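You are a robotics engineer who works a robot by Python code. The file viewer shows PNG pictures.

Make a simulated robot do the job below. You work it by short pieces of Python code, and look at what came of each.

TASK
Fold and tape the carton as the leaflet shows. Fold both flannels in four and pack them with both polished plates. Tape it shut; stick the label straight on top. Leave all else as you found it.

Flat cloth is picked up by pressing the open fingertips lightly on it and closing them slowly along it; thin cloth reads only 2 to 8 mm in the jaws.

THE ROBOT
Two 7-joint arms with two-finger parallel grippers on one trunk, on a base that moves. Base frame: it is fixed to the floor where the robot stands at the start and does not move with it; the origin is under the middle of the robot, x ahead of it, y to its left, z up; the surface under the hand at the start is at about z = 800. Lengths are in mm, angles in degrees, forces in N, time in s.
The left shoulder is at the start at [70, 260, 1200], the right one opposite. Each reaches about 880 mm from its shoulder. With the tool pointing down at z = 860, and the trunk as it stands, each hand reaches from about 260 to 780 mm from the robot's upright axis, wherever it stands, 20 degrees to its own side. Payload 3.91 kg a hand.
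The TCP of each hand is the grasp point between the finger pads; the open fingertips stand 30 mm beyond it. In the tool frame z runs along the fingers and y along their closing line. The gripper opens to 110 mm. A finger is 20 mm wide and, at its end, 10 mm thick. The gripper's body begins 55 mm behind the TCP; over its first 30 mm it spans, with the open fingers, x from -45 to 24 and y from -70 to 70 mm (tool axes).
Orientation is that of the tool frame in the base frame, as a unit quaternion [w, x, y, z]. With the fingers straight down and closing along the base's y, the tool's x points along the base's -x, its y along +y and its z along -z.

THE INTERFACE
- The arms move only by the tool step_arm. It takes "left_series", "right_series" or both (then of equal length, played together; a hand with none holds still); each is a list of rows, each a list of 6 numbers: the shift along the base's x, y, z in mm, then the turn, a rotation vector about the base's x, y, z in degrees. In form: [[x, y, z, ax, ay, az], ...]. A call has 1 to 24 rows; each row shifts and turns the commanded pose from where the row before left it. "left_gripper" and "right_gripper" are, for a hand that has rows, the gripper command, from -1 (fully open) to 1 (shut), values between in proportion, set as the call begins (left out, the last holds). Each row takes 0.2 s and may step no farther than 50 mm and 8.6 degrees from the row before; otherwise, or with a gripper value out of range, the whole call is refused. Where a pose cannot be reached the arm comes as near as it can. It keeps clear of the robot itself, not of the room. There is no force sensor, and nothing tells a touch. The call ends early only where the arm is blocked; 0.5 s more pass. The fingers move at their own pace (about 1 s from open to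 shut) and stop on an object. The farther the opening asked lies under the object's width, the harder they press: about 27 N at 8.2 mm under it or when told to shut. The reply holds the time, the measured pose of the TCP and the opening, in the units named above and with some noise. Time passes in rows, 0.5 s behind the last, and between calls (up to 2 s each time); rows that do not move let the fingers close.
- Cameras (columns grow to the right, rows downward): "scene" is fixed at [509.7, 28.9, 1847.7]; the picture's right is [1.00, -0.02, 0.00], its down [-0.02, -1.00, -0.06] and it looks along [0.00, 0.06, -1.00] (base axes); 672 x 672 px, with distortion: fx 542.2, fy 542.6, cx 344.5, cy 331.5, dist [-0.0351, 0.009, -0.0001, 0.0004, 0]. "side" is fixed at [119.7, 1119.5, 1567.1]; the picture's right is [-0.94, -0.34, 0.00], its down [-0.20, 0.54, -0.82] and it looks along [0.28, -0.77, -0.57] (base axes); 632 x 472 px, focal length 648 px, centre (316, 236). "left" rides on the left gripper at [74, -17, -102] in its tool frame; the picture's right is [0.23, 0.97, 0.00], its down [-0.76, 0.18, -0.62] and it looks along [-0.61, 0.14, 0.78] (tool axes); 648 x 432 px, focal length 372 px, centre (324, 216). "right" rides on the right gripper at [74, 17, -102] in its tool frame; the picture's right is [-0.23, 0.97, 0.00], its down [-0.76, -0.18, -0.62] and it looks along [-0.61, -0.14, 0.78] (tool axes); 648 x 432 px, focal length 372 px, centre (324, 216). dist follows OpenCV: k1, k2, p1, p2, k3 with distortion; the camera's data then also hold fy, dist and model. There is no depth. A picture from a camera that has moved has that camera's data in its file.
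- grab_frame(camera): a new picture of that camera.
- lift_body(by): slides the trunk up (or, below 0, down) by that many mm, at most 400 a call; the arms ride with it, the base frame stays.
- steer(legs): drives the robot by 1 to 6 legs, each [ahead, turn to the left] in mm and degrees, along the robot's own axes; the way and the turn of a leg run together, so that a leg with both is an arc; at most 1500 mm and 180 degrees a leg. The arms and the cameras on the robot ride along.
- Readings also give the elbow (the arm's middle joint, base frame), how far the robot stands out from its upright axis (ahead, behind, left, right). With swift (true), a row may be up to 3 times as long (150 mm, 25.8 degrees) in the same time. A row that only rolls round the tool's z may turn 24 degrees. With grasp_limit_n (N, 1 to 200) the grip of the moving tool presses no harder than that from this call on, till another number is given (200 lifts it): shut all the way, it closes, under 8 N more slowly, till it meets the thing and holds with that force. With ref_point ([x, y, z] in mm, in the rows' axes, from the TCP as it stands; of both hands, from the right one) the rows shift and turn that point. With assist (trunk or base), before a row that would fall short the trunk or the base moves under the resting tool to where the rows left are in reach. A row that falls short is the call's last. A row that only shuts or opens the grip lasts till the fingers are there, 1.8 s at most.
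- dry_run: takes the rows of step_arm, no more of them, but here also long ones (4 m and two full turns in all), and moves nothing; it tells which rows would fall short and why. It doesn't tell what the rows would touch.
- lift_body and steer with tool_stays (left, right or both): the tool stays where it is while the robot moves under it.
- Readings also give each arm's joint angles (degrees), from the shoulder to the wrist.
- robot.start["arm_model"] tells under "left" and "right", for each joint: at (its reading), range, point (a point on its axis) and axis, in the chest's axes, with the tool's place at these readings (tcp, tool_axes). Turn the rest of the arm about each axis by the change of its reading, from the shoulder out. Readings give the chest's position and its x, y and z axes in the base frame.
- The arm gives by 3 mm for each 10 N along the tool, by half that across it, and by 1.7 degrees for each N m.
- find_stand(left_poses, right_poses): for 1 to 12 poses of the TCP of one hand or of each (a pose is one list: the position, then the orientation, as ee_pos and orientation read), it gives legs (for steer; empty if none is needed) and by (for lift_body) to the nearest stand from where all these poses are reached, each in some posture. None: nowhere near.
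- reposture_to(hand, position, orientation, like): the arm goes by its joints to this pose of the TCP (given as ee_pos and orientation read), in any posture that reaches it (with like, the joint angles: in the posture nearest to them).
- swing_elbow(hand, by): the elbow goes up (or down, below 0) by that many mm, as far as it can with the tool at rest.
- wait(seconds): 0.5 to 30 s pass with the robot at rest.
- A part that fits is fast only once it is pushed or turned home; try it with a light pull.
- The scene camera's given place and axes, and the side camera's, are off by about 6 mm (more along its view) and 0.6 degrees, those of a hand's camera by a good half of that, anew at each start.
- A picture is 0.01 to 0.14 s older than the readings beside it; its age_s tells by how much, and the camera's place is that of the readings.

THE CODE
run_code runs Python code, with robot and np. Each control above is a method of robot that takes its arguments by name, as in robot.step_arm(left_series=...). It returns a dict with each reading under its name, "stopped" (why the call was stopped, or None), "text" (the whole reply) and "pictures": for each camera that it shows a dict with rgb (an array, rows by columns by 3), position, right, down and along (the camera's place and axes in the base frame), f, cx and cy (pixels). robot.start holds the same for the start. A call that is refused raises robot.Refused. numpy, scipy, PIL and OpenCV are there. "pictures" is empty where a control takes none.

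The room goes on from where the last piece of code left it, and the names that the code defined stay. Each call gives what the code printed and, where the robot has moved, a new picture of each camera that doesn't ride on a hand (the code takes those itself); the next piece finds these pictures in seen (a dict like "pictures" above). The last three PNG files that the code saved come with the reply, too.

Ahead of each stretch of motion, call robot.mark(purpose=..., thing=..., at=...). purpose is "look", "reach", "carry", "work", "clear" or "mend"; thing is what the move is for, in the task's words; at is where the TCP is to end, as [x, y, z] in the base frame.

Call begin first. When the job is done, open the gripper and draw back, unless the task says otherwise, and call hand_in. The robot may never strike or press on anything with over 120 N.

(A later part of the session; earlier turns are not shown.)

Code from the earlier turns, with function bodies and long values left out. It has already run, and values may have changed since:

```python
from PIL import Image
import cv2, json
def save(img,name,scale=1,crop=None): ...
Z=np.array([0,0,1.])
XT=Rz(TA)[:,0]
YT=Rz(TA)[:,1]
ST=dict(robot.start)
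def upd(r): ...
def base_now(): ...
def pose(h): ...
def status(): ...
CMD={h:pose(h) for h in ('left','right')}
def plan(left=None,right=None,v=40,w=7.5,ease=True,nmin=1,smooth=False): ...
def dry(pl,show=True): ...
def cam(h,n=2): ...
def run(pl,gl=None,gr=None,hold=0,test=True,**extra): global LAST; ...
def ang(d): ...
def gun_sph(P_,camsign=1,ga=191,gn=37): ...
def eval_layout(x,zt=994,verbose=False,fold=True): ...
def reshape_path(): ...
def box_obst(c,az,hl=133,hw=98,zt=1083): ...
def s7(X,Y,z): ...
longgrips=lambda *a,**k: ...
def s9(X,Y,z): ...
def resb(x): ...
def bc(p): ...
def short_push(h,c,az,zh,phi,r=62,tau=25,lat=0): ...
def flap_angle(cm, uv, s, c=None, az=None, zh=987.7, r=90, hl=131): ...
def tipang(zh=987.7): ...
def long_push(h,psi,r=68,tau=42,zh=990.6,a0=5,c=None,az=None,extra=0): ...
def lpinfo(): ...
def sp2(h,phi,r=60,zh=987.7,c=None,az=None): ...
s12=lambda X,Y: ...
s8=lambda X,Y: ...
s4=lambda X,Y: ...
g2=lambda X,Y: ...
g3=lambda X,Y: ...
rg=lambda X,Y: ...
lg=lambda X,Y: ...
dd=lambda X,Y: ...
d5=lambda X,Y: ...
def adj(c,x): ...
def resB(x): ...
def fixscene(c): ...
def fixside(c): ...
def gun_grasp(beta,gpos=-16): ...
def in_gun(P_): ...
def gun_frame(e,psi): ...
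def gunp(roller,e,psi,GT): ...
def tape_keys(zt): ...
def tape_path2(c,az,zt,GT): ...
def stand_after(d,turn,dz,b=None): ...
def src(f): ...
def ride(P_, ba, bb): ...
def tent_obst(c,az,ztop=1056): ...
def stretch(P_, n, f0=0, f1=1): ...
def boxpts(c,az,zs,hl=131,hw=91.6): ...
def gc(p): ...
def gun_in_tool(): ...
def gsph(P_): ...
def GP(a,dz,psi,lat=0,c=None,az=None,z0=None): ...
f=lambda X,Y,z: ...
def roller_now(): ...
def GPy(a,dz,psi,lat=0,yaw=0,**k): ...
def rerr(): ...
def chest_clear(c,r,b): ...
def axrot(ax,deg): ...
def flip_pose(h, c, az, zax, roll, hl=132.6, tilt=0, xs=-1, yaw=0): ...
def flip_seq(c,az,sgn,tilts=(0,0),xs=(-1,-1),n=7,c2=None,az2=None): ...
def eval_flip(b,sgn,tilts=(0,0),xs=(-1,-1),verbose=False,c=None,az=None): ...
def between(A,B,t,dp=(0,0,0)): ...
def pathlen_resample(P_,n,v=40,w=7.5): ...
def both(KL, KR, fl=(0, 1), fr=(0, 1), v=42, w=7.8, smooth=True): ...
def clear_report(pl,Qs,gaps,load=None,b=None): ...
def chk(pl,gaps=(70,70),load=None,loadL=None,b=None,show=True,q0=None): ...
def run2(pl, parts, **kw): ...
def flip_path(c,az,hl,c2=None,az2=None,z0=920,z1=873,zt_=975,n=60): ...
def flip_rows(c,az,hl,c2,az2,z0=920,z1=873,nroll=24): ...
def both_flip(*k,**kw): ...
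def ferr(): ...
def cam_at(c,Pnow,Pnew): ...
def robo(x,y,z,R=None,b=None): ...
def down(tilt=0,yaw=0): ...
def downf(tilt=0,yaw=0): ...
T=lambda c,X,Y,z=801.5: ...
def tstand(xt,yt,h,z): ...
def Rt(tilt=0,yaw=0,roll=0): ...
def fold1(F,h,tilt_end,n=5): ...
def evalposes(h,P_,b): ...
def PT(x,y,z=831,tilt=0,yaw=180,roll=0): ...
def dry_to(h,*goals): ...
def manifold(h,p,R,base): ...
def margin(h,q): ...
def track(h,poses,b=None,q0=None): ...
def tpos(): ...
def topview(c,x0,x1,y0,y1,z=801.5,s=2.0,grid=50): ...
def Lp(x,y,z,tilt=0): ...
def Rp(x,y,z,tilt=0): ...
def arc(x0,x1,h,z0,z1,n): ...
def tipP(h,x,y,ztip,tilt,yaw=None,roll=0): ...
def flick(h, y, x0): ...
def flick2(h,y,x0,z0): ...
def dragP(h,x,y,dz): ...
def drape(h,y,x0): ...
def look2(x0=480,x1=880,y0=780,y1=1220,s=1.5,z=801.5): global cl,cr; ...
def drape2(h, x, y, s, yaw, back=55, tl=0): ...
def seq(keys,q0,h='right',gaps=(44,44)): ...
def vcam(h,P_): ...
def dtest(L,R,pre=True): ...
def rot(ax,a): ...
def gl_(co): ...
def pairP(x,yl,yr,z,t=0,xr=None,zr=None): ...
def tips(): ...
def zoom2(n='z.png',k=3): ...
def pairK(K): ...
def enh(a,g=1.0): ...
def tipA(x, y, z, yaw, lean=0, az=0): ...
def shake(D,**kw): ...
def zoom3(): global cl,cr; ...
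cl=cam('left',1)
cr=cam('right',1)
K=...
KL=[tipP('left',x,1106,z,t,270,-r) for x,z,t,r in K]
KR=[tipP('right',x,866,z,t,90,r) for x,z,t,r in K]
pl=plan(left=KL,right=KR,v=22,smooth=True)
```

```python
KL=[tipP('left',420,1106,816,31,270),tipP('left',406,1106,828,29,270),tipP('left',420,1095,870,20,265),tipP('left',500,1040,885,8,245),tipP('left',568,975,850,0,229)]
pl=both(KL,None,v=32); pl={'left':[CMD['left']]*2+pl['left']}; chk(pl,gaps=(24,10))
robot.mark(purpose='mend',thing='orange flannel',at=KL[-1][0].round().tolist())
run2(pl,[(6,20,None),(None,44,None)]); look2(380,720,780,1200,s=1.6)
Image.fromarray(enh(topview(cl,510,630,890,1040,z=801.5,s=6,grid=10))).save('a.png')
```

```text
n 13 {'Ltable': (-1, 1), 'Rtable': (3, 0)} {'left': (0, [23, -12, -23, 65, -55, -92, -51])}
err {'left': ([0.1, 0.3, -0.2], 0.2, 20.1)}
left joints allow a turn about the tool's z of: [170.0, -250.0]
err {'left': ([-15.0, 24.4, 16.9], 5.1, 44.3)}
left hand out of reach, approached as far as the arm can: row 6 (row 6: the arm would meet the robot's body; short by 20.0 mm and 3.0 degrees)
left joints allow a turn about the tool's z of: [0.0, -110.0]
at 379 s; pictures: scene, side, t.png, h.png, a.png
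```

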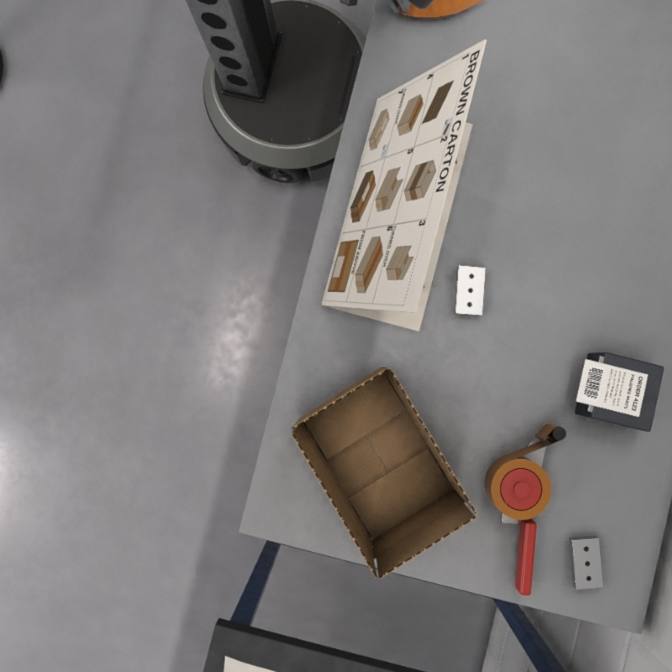

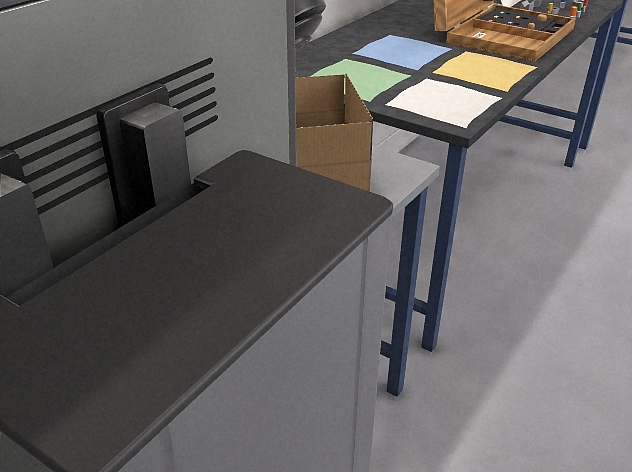

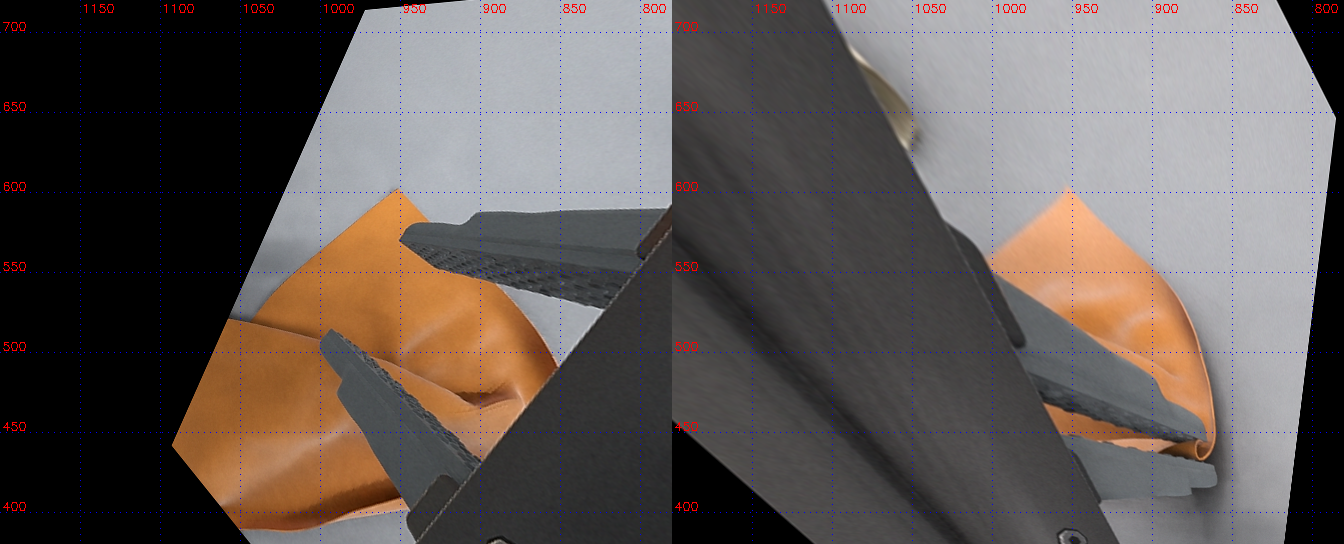

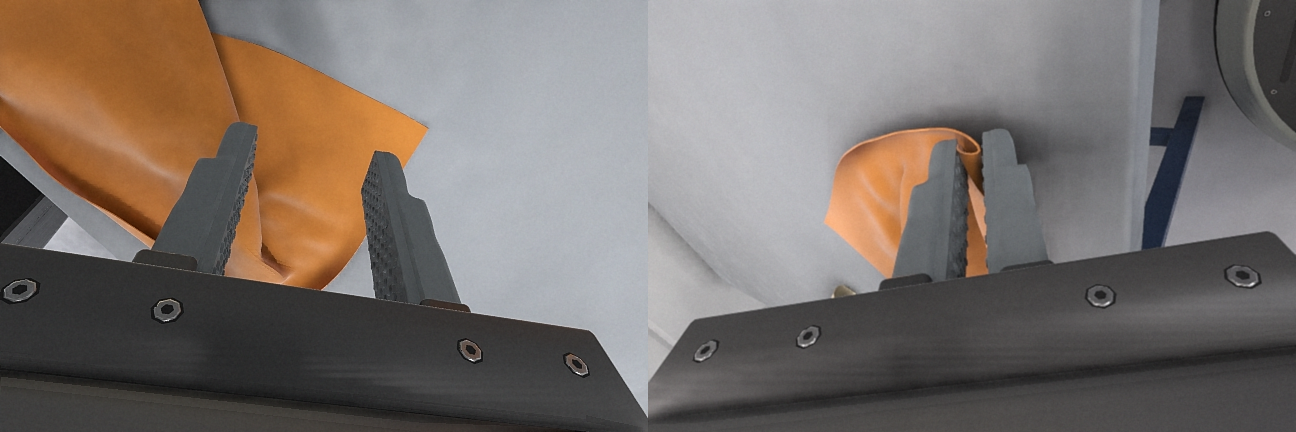

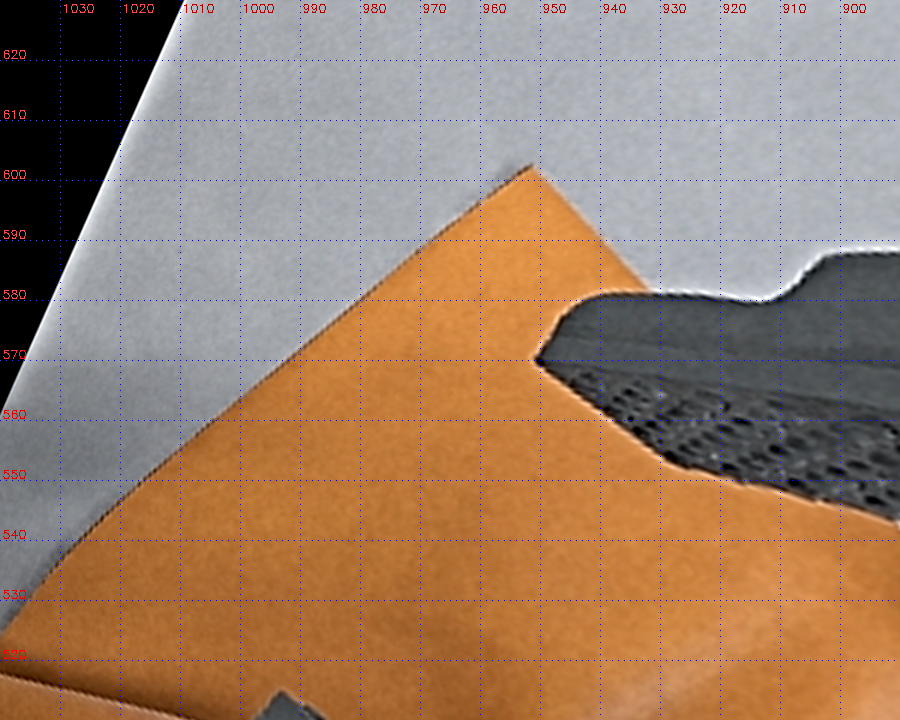

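```python
status(); print(tips()); b=base_now()
def showman(h,P_,n=14):
    q,E=manifold(h,*P_,base_now()); m=margin(h,q); o=np.argsort(E[:,2])
    for i in o[::max(1,len(o)//n)]: print(q[i].round().astype(int),E[i][2].round(),m[i].round())
showman('left',CMD['left']); print(); showman('left',tipP('left',560,990,860,15,232))
```

```text
left [783.2 822.  896.9] z [0.04, -0.02, -1.0] x [0.78, 0.63, 0.02] gap 44.3 q [13, -8, -30, 84, -11, -97, -85]
right [618.7 733.  839.7] z [0.5, -0.13, -0.86] x [-0.26, -0.97, 0.0] gap 8.6 q [50, 6, -128, 102, -68, -77, 106]
base [350.7, 915.9, -14.3, 1423.4] t 379.3
[[548.5, 994.5, 866.9], [426.3, 866.7, 813.9]]
[ 13  -8 -33  85  -1 -97 -92] 1066.0 14.0
[ 13  -8 -30  84 -12 -97 -84] 1066.0 12.0
[ 13  -9 -26  84 -24 -97 -76] 1068.0 11.0
[ 13 -10 -25  83 -29 -98 -72] 1069.0 11.0
[ 14 -11 -21  82 -40 -98 -64] 1071.0 10.0
[ 15 -12 -19  80 -51 -98 -56] 1074.0 9.0
[ 16 -13 -16  78 -61 -98 -48] 1078.0 8.0
[ 17 -13 -14  75 -70 -99 -40] 1083.0 8.0
[ 19 -14 -12  72 -79 -99 -32] 1088.0 5.0
[ 50   2 -78  71 -82 -42  24] 1184.0 2.0
[ 54   2 -87  73 -77 -36  28] 1204.0 7.0
[ 59   2 -96  74 -73 -30  32] 1225.0 11.0
[  65    1 -107   76  -66  -22   38] 1254.0 18.0
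[  70   -2 -118   78  -59  -16   44] 1283.0 21.0
[  76   -6 -129   80  -50  -10   51] 1314.0 17.0
[  81  -11 -141   82  -40   -5   58] 1342.0 6.0

[ 14  -1 -51  87  18 -87 -96] 1062.0 22.0
[  14   -2  -52   86   32  -87 -108] 1063.0 21.0
[  14   -4  -53   84   45  -86 -120] 1064.0 19.0
[  14   -7  -53   82   56  -84 -132] 1066.0 16.0
[ 17   0 -43  86 -34 -87 -52] 1069.0 23.0
[  13  -13  -47   79   71  -79 -152] 1073.0 6.0
[  11  -16  -42   78   74  -75 -160] 1077.0 0.0
[ 26   1 -46  80 -67 -81 -16] 1091.0 17.0
[ 31   2 -54  78 -75 -75  -1] 1109.0 9.0
[ 38   3 -65  77 -76 -68  10] 1131.0 8.0
[ 45   4 -78  78 -74 -58  20] 1161.0 10.0
[ 52   3 -91  79 -71 -50  28] 1192.0 13.0
[  61    1 -107   81  -64  -40   39] 1234.0 20.0
[  69   -4 -122   82  -56  -32   48] 1275.0 19.0
[  78  -12 -139   84  -45  -23   60] 1322.0 8.0
at 379 s; pictures: none, as the robot has not moved
```

```python
robot.mark(purpose='mend',thing='orange flannel',at=tipP('left',574,966,800,0,229)[0].round().tolist())
pl=plan(left=tipP('left',575,992,862,16,231)); chk(pl,gaps=(44,10))
if run(pl):
    print(np.round(ST['left_joint angles']))
    if ST['left_joint angles'][4]<12:
        r=upd(robot.swing_elbow(hand='left',by=200)); status()
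        g=tipP('left',575,966,799.8,0,226)
        pl=plan(left=[tipP('left',575,972,830,3,227),tipP('left',575,966,812,0,226),g],v=18); chk(pl,gaps=(44,10)); dry(pl)
```

```text
n 2 {'Ltable': (52, 1), 'Rtable': (4, 1)} {'left': (19, [16, 0, -46, 86, -8, -86, -75])}
err {'left': ([0.2, -1.4, 0.1], 0.4, 44.3)}
left joints allow a turn about the tool's z of: [230.0, -120.0]
[ 17.   0. -46.  86.  -8. -86. -75.]
left [801.8 813.2 890.4] z [0.27, -0.07, -0.96] x [0.78, 0.6, 0.18] gap 44.3 q [57, 3, -99, 78, -66, -45, 30]
right [618.9 732.2 839.3] z [0.5, -0.13, -0.86] x [-0.26, -0.97, 0.0] gap 8.6 q [50, 6, -128, 102, -68, -77, 106]
base [351.1, 914.7, -14.3, 1423.2] t 382.9
n 5 {'Ltable': (-4, 4), 'Rtable': (3, 0)} {'left': (14, [55, -9, -100, 43, -61, -21, 6])}
every row is in reach
at 383 s; pictures: scene, side
```

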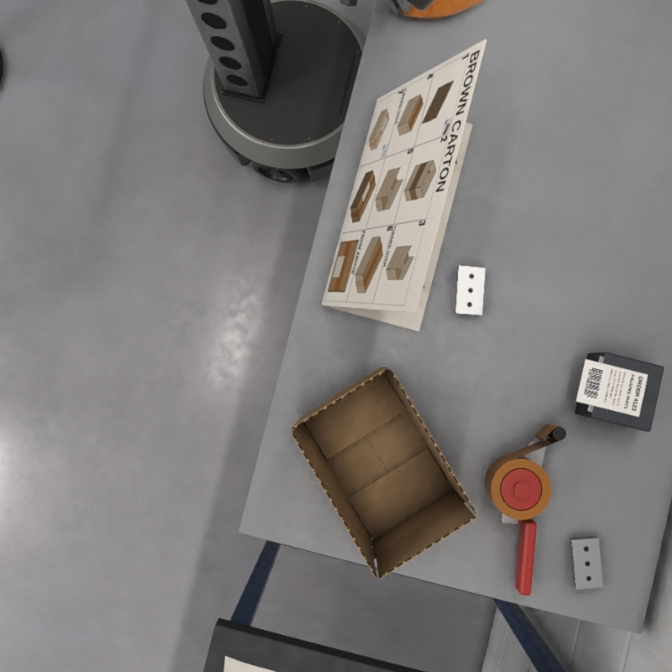

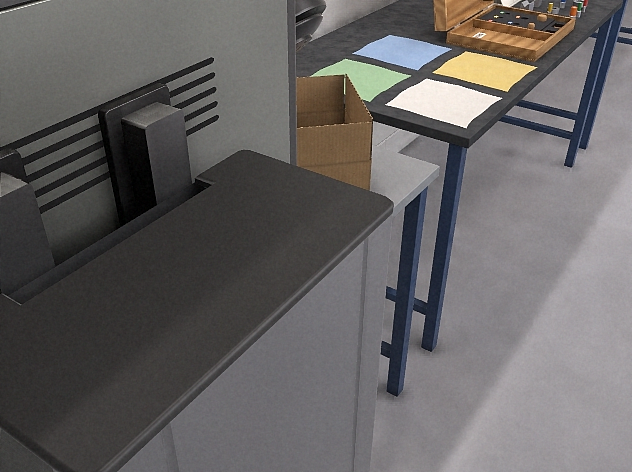

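```python
g=tipP('left',573.2,966.2,799.8,0,223)
pl=plan(left=[tipP('left',574,972,830,3,225),tipP('left',573.2,966.2,812,0,223),g],v=18)
if run(pl):
    print(tips()); run({'left':[CMD['left']]},gl=0,test=False,grasp_limit_n=7)
    cl=cam('left',3); save(cl,'b.png',3,(180,20,480,260))
```

```text
err {'left': ([0.7, -1.0, 1.9], 0.1, 44.3)}
left joints allow a turn about the tool's z of: [210.0, -240.0]
[[574.1, 965.4, 801.7], [426.1, 866.6, 813.9]]
err {'left': ([0.4, -1.1, 2.0], 0.1, 2.1)}
left joints allow a turn about the tool's z of: [210.0, -240.0]
at 387 s; pictures: scene, side, b.png
```

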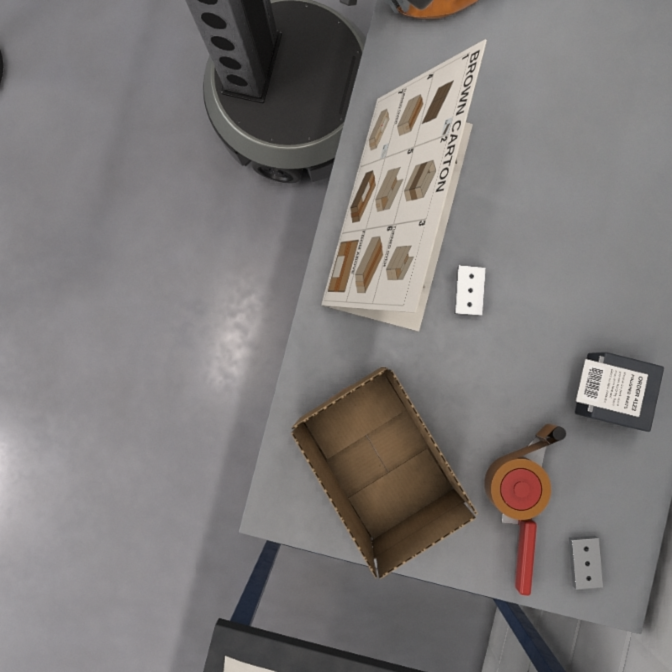

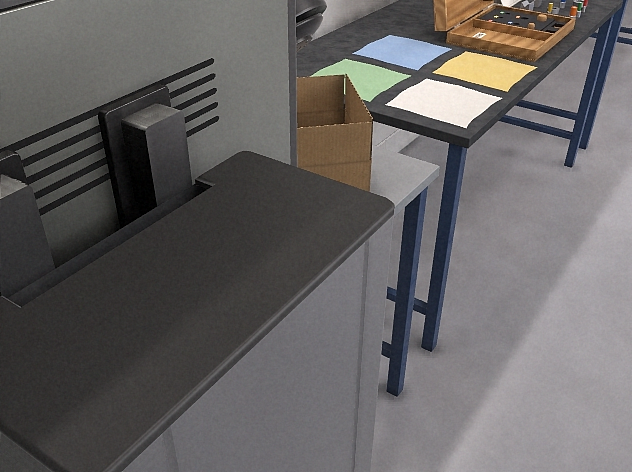

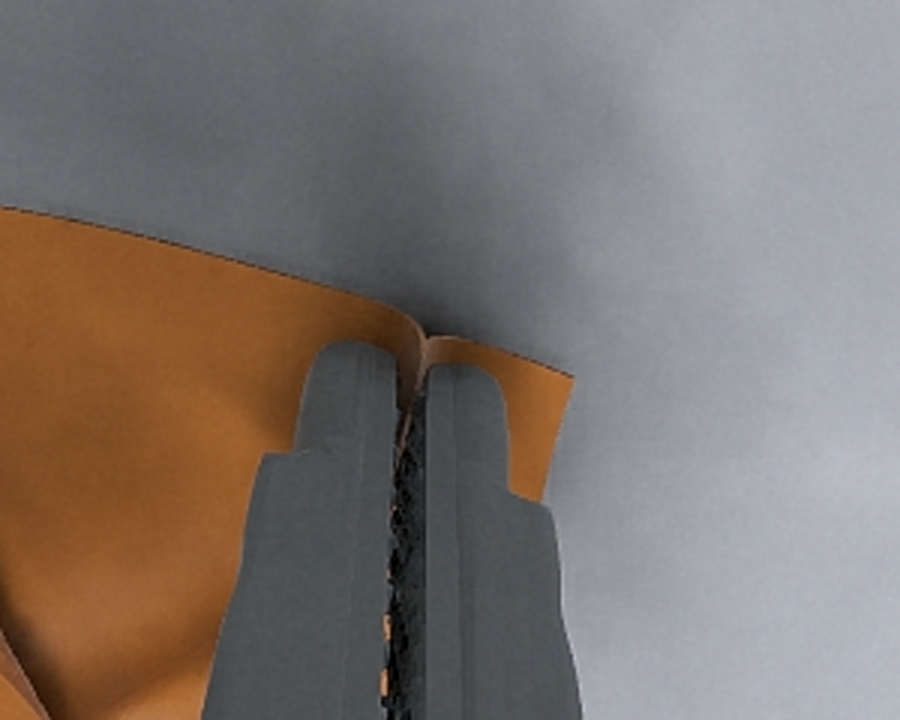

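```python
KL=[tipP('left',570,970,835,0,225),tipP('left',560,1010,920,2,240),tipP('left',554,1065,1005,4,258),tipP('left',552,1095,1056,5,270)]
KR=[tipP('right',450,866,840,26,95),tipP('right',510,872,925,16,125),tipP('right',545,885,1020,8,160),tipP('right',552,896,1084,5,180)]
pl=both(KL,KR,v=28); Q=chk(pl,gaps=(3,10)); dry(pl); print(Q['right'][::2].round().astype(int))
print([round(np.linalg.norm((a[0]+30*a[1][:,2])-(c[0]+30*c[1][:,2]))) for a,c in zip(pl['left'],pl['right'])])
```

```text
n 15 {'pair': (35, 6), 'Ltable': (4, 0), 'Rtable': (8, 0)} {'left': (0, [84, 18, -98, 114, -84, -14, 95]), 'right': (15, [100, 10, -113, 114, -67, -5, 13])}
every row is in reach
[[  53    6 -129  103  -66  -73  104]
 [  61    7 -127  108  -67  -63   95]
 [  70    8 -125  111  -65  -51   80]
 [  78    9 -122  113  -66  -39   67]
 [  84   10 -120  114  -66  -30   51]
 [  90   10 -118  114  -66  -20   37]
 [  96   10 -115  114  -67  -11   23]
 [ 100   10 -113  114  -67   -5   13]]
[173, 161, 154, 148, 145, 145, 147, 152, 158, 166, 175, 184, 192, 199, 201]
at 387 s; pictures: scene, side
```

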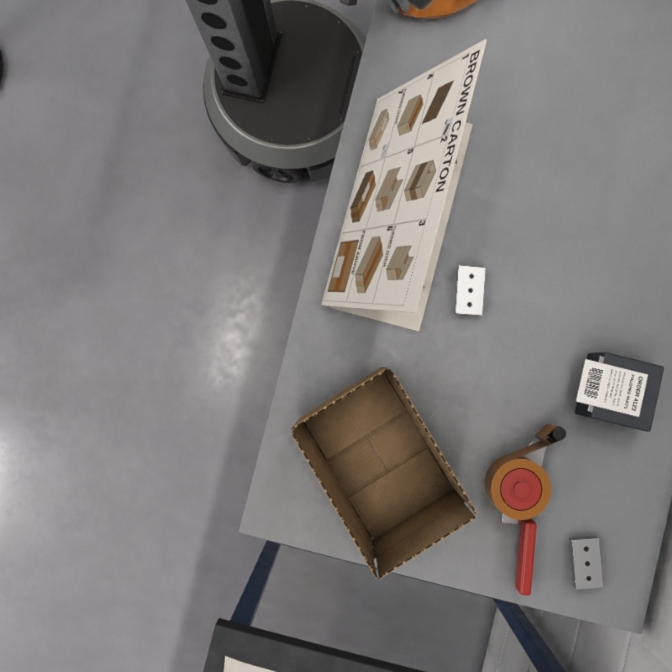

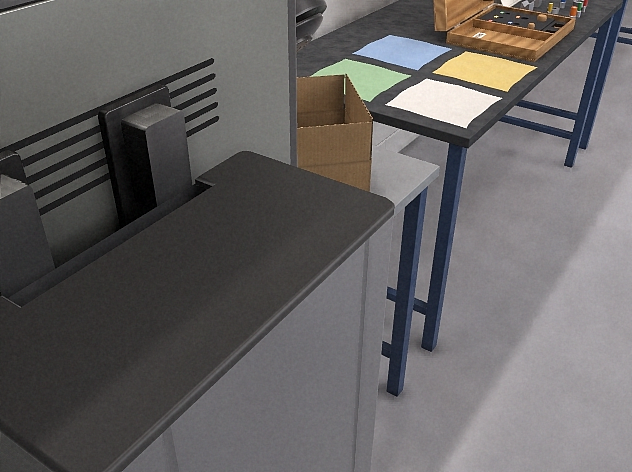

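```python
KL=[tipP('left',570,975,835,0,225),tipP('left',560,1025,920,2,240,-3),tipP('left',554,1070,1005,4,258,-6),tipP('left',552,1095,1056,5,270,-8)]
pl=both(KL,KR,v=26); Q=chk(pl,gaps=(3,10))
robot.mark(purpose='mend',thing='orange flannel',at=KL[-1][0].round().tolist())
run(pl,gl=0,gr=0,grasp_limit_n=14); status()
```

```text
n 15 {'pair': (51, 6), 'Ltable': (4, 0), 'Rtable': (8, 0)} {'left': (0, [77, 25, -88, 116, -84, -17, 88]), 'right': (16, [100, 10, -113, 114, -67, -5, 13])}
err {'left': ([-0.1, -0.9, -0.3], 0.1, 2.1), 'right': ([1.0, -0.0, 0.4], 0.4, 2.3)}
left joints allow a turn about the tool's z of: [270.0, -80.0]
right joints allow a turn about the tool's z of: [160.0, -190.0]
left [ 811.9  921.5 1085.3] z [0.05, -0.16, -0.99] x [0.26, 0.95, -0.14] gap 2.1 q [88, 24, -104, 117, -70, -14, 90]
right [ 761.   725.9 1114.3] z [0.08, -0.02, -1.0] x [0.96, -0.26, 0.09] gap 2.3 q [100, 9, -114, 114, -66, -5, 14]
base [351.5, 914.9, -14.3, 1423.2] t 391.6
at 392 s; pictures: scene, side
```

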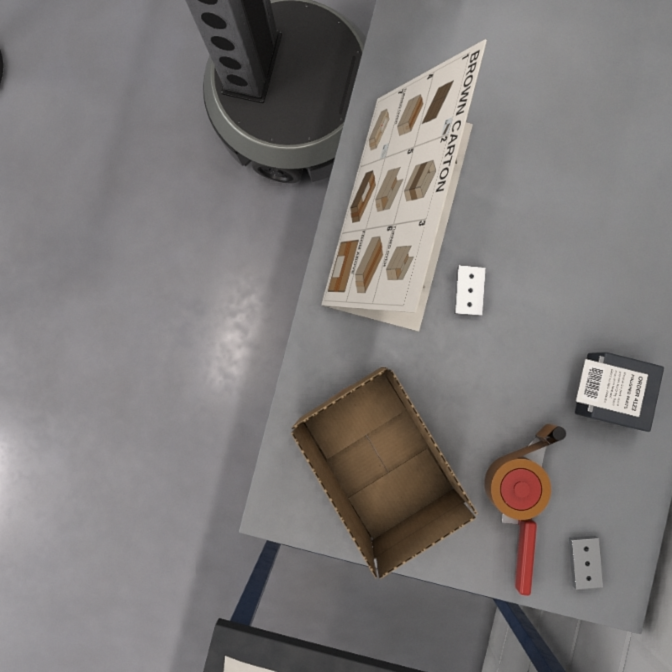

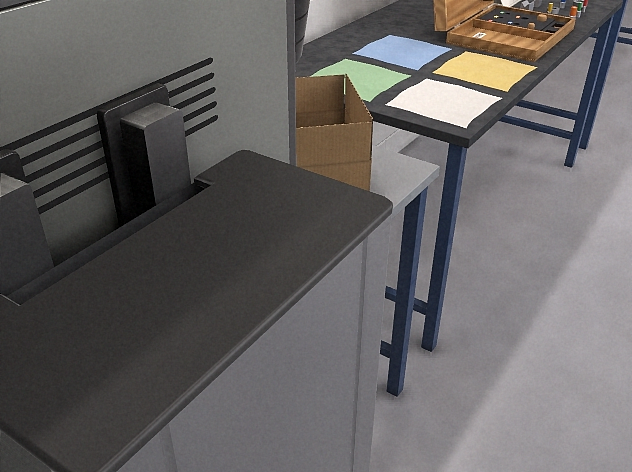

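```python
look2(400,720,780,1200,s=1.5); zoom3()
```

```text
at 392 s; pictures: t.png, h.png, z.png
```

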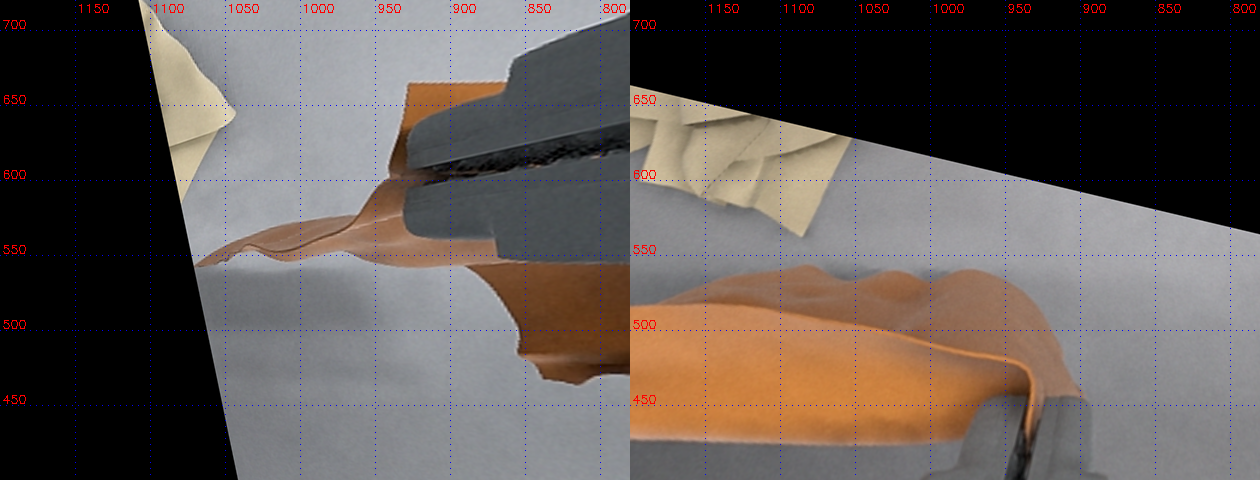

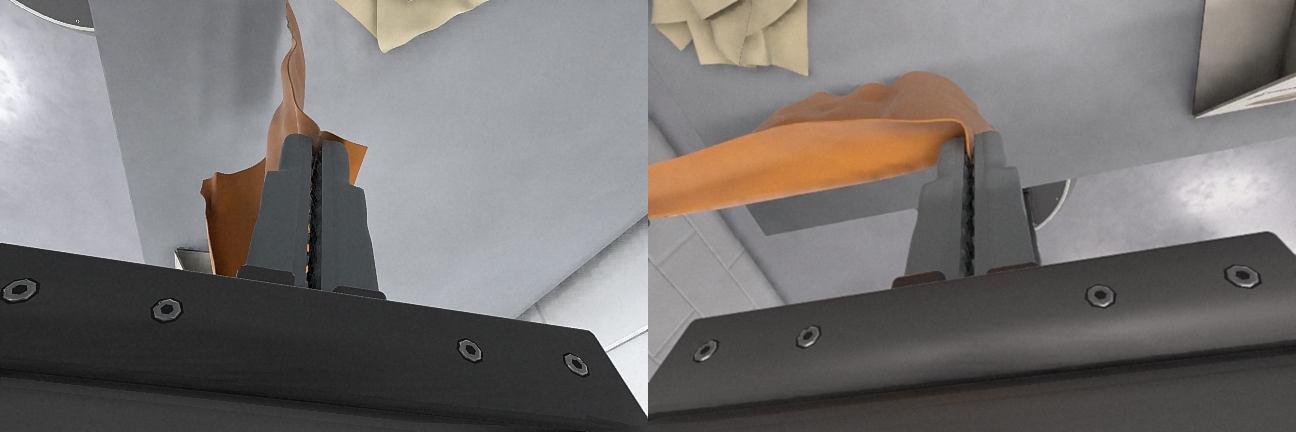

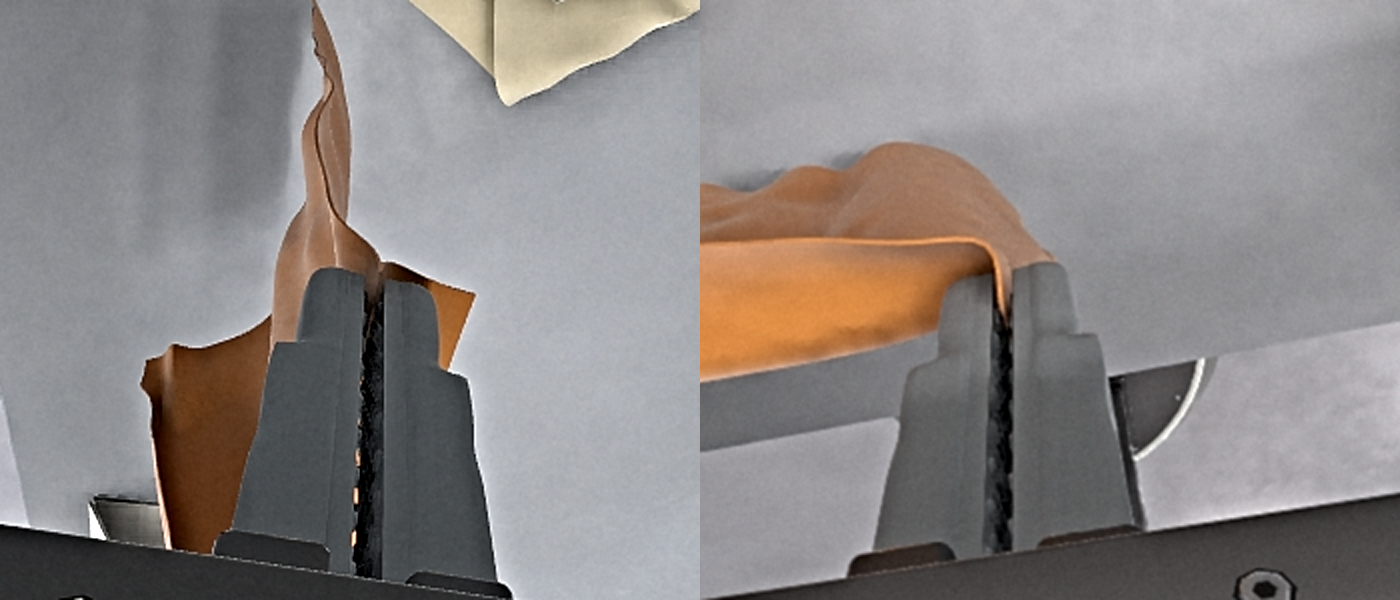

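```python
KL=[tipP('left',552,1097,1036,7,270,-2)]; KR=[tipP('right',552,894,1062,12,228)]
pl=both(KL,KR,v=26); Q=chk(pl,gaps=(3,3))
robot.mark(purpose='work',thing='orange flannel',at=KL[-1][0].round().tolist())
run(pl); robot.wait(seconds=0.5) if False else None; look2(400,720,780,1200,s=1.5)
```

```text
n 8 {} {'left': (12, [88, 18, -108, 115, -72, -17, 95]), 'right': (18, [100, 6, -120, 118, -64, -16, -28])}
err {'left': ([-0.2, -0.3, 0.0], 0.1, 2.1), 'right': ([0.7, 0.3, 1.0], 0.2, 2.3)}
left joints allow a turn about the tool's z of: [270.0, -70.0]
right joints allow a turn about the tool's z of: [200.0, -150.0]
at 395 s; pictures: scene, side, t.png, h.png
```

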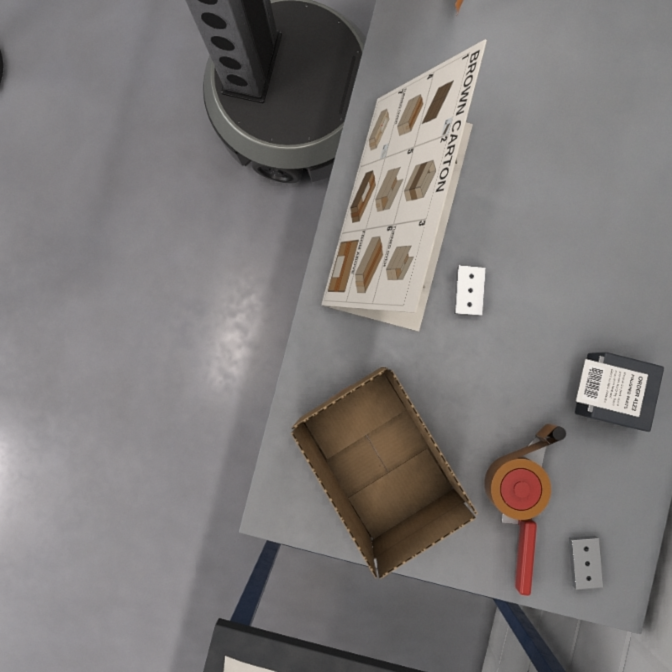

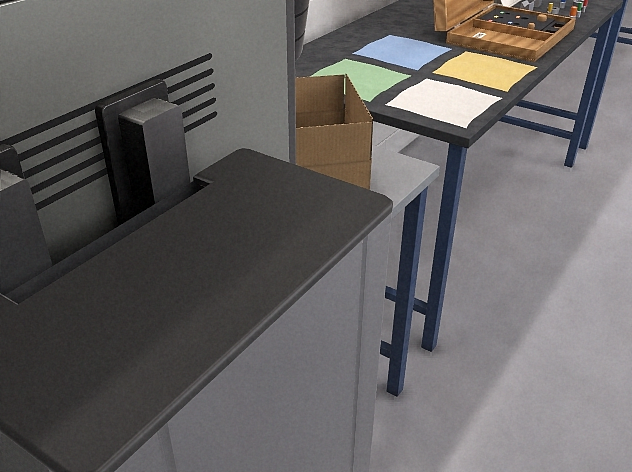

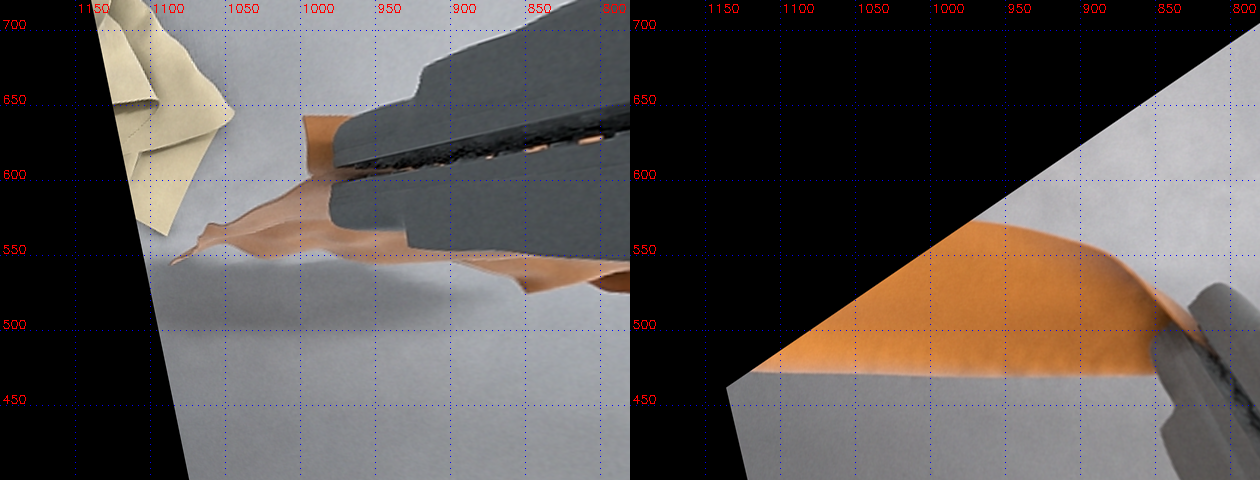

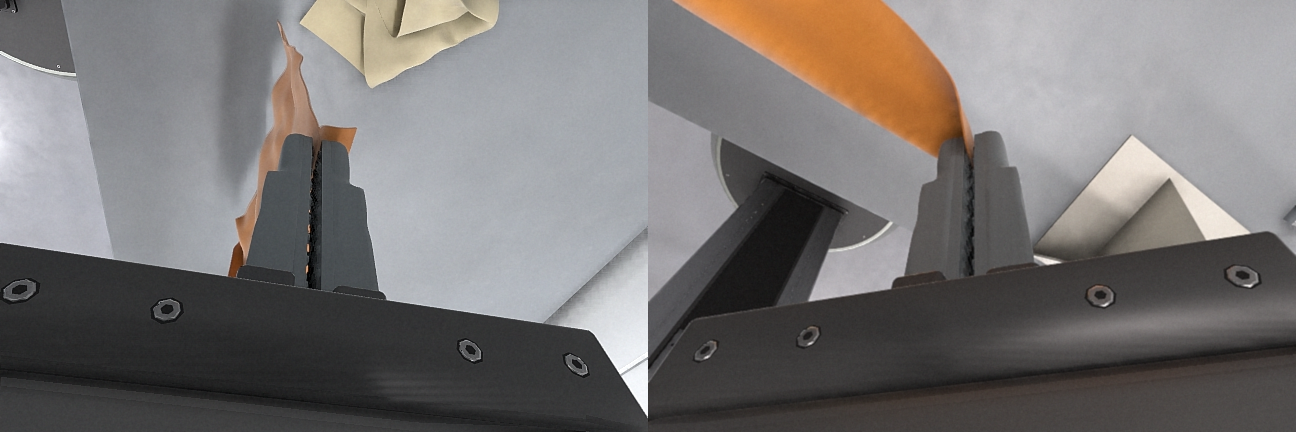

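```python
K=[(548,1022,7),(534,1006,7),(500,974,7),(460,936,7),(420,899,7),(402,882,7)]
KL=[tipP('left',x,1097,z,t,270,-2) for x,z,t in K]; KR=[tipP('right',x+2,894,z+26,12,228) for x,z,t in K]
pl=plan(left=KL,right=KR,v=20,smooth=True); Q=chk(pl,gaps=(3,3)); dry(pl)
```

```text
n 12 {} {'left': (15, [65, 12, -123, 118, -66, -46, 104]), 'right': (13, [74, -6, -134, 120, -69, -43, -9])}
every row is in reach
at 396 s; pictures: scene, side
```

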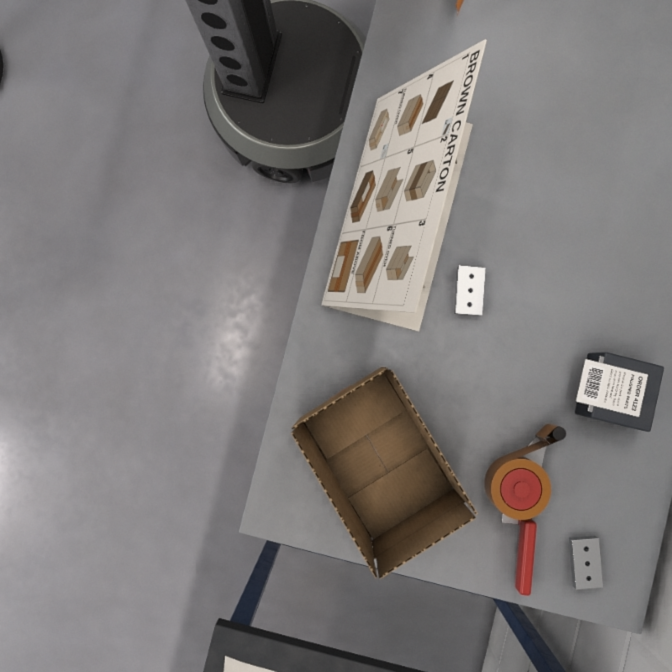

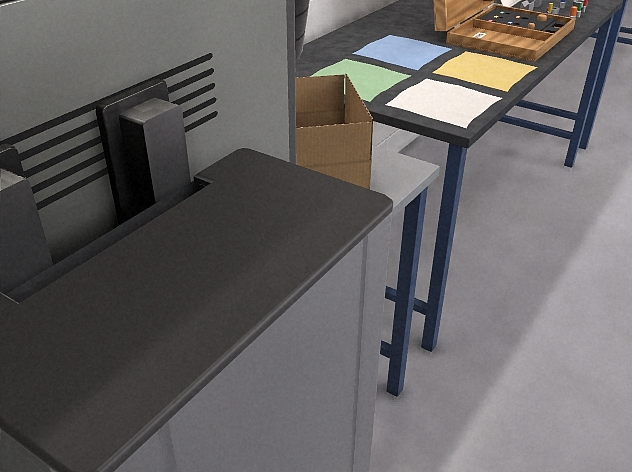

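```python
robot.mark(purpose='work',thing='orange flannel',at=KL[-1][0].round().tolist())
run(pl); look2(350,620,800,1160,s=1.9); status()
```

```text
err {'left': ([1.1, -0.6, 0.4], 0.1, 2.1), 'right': ([0.8, 0.5, 1.2], 0.3, 2.3)}
left joints allow a turn about the tool's z of: [280.0, -70.0]
right joints allow a turn about the tool's z of: [180.0, -160.0]
left [666.7 959.3 912.2] z [0.11, -0.07, -0.99] x [0.26, 0.96, -0.04] gap 2.1 q [66, 12, -123, 118, -66, -46, 104]
right [613.7 763.2 938.5] z [0.2, -0.05, -0.98] x [0.83, 0.55, 0.14] gap 2.3 q [75, -7, -134, 120, -69, -43, -8]
base [351.3, 915.2, -14.3, 1422.7] t 398.9
at 399 s; pictures: scene, side, t.png, h.png
```

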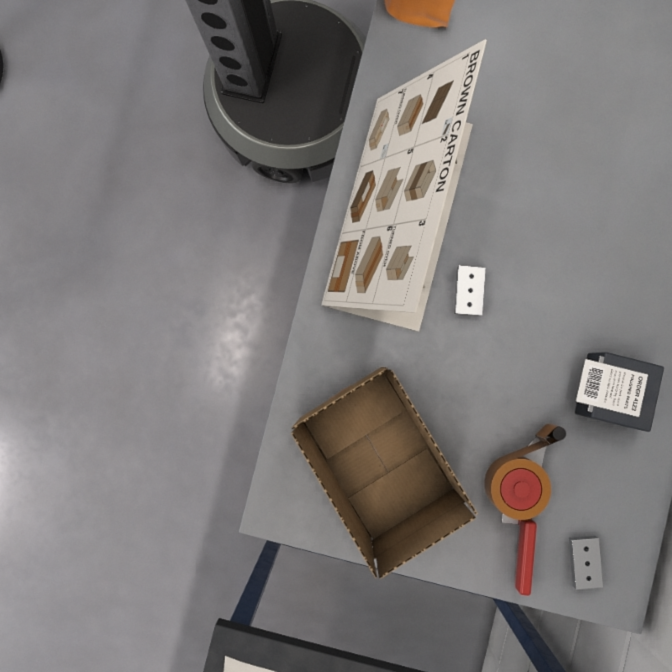

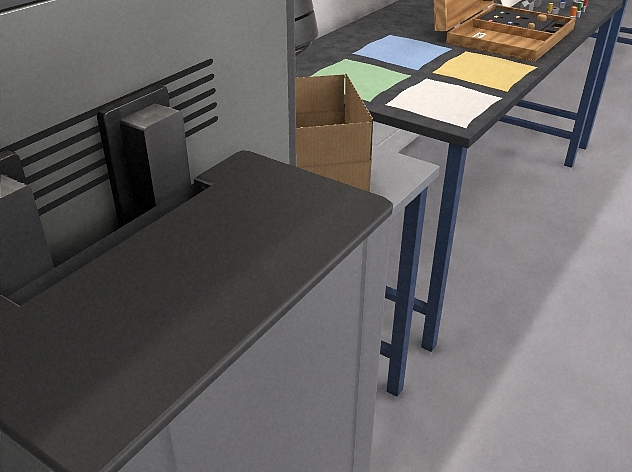

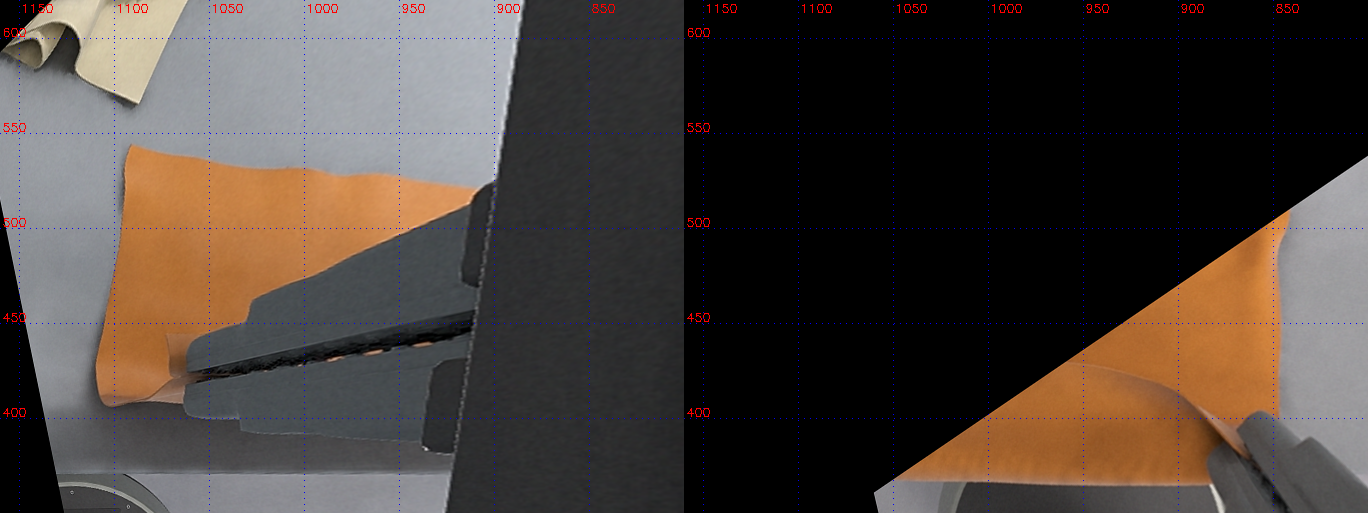

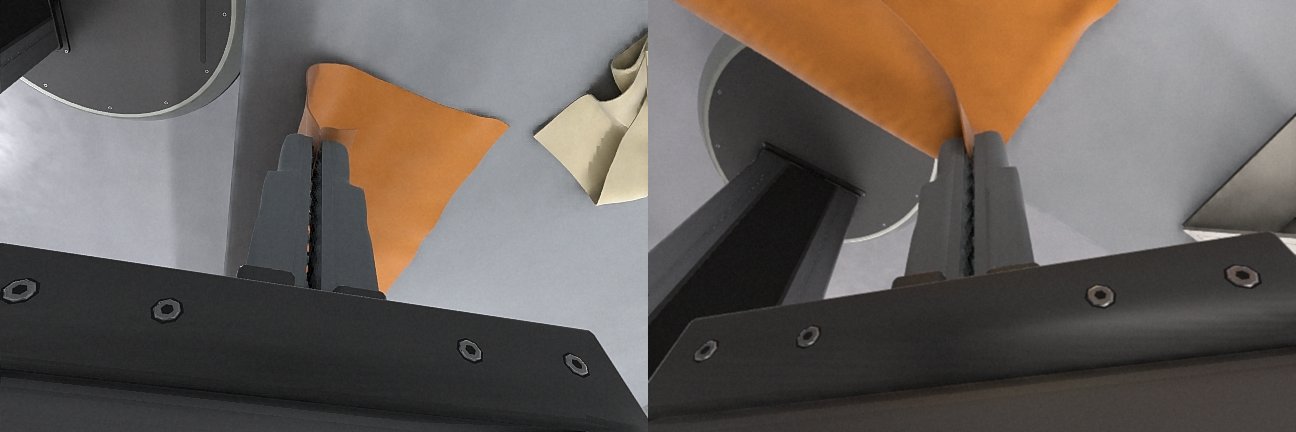

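```python
KL=[tipP('left',x,y,z,t,yw,-2) for x,y,z,t,yw in [(420,1095,872,6,268),(445,1092,850,4,266),(465,1089,826,2,264),(474,1088,809,0,263)]]
KR=[tipP('right',x,y,z,t,yw,r) for x,y,z,t,yw,r in [(430,892,892,10,213,3),(458,889,864,6,196,8),(479,887,834,3,182,14),(488,886,815,0,173,18)]]
pl=plan(left=KL,right=KR,v=16,w=7,smooth=True); Q=chk(pl,gaps=(3,3))
robot.mark(purpose='work',thing='orange flannel',at=KL[-1][0].round().tolist())
run(pl); look2(350,620,800,1160,s=1.9); zoom3()
```

```text
n 10 {'Ltable': (5, 9), 'Rtable': (8, 9), 'Rleaflet': (49, 9)} {'left': (18, [62, 13, -120, 91, -52, -27, 68]), 'right': (14, [61, 22, -119, 93, -33, -21, -23])}
err {'left': ([0.9, -2.3, 0.3], 0.4, 2.1), 'right': ([1.6, 0.8, 0.8], 0.3, 2.3)}
left joints allow a turn about the tool's z of: [250.0, -120.0]
right joints allow a turn about the tool's z of: [240.0, -160.0]
at 402 s; pictures: scene, side, t.png, h.png, z.png
```

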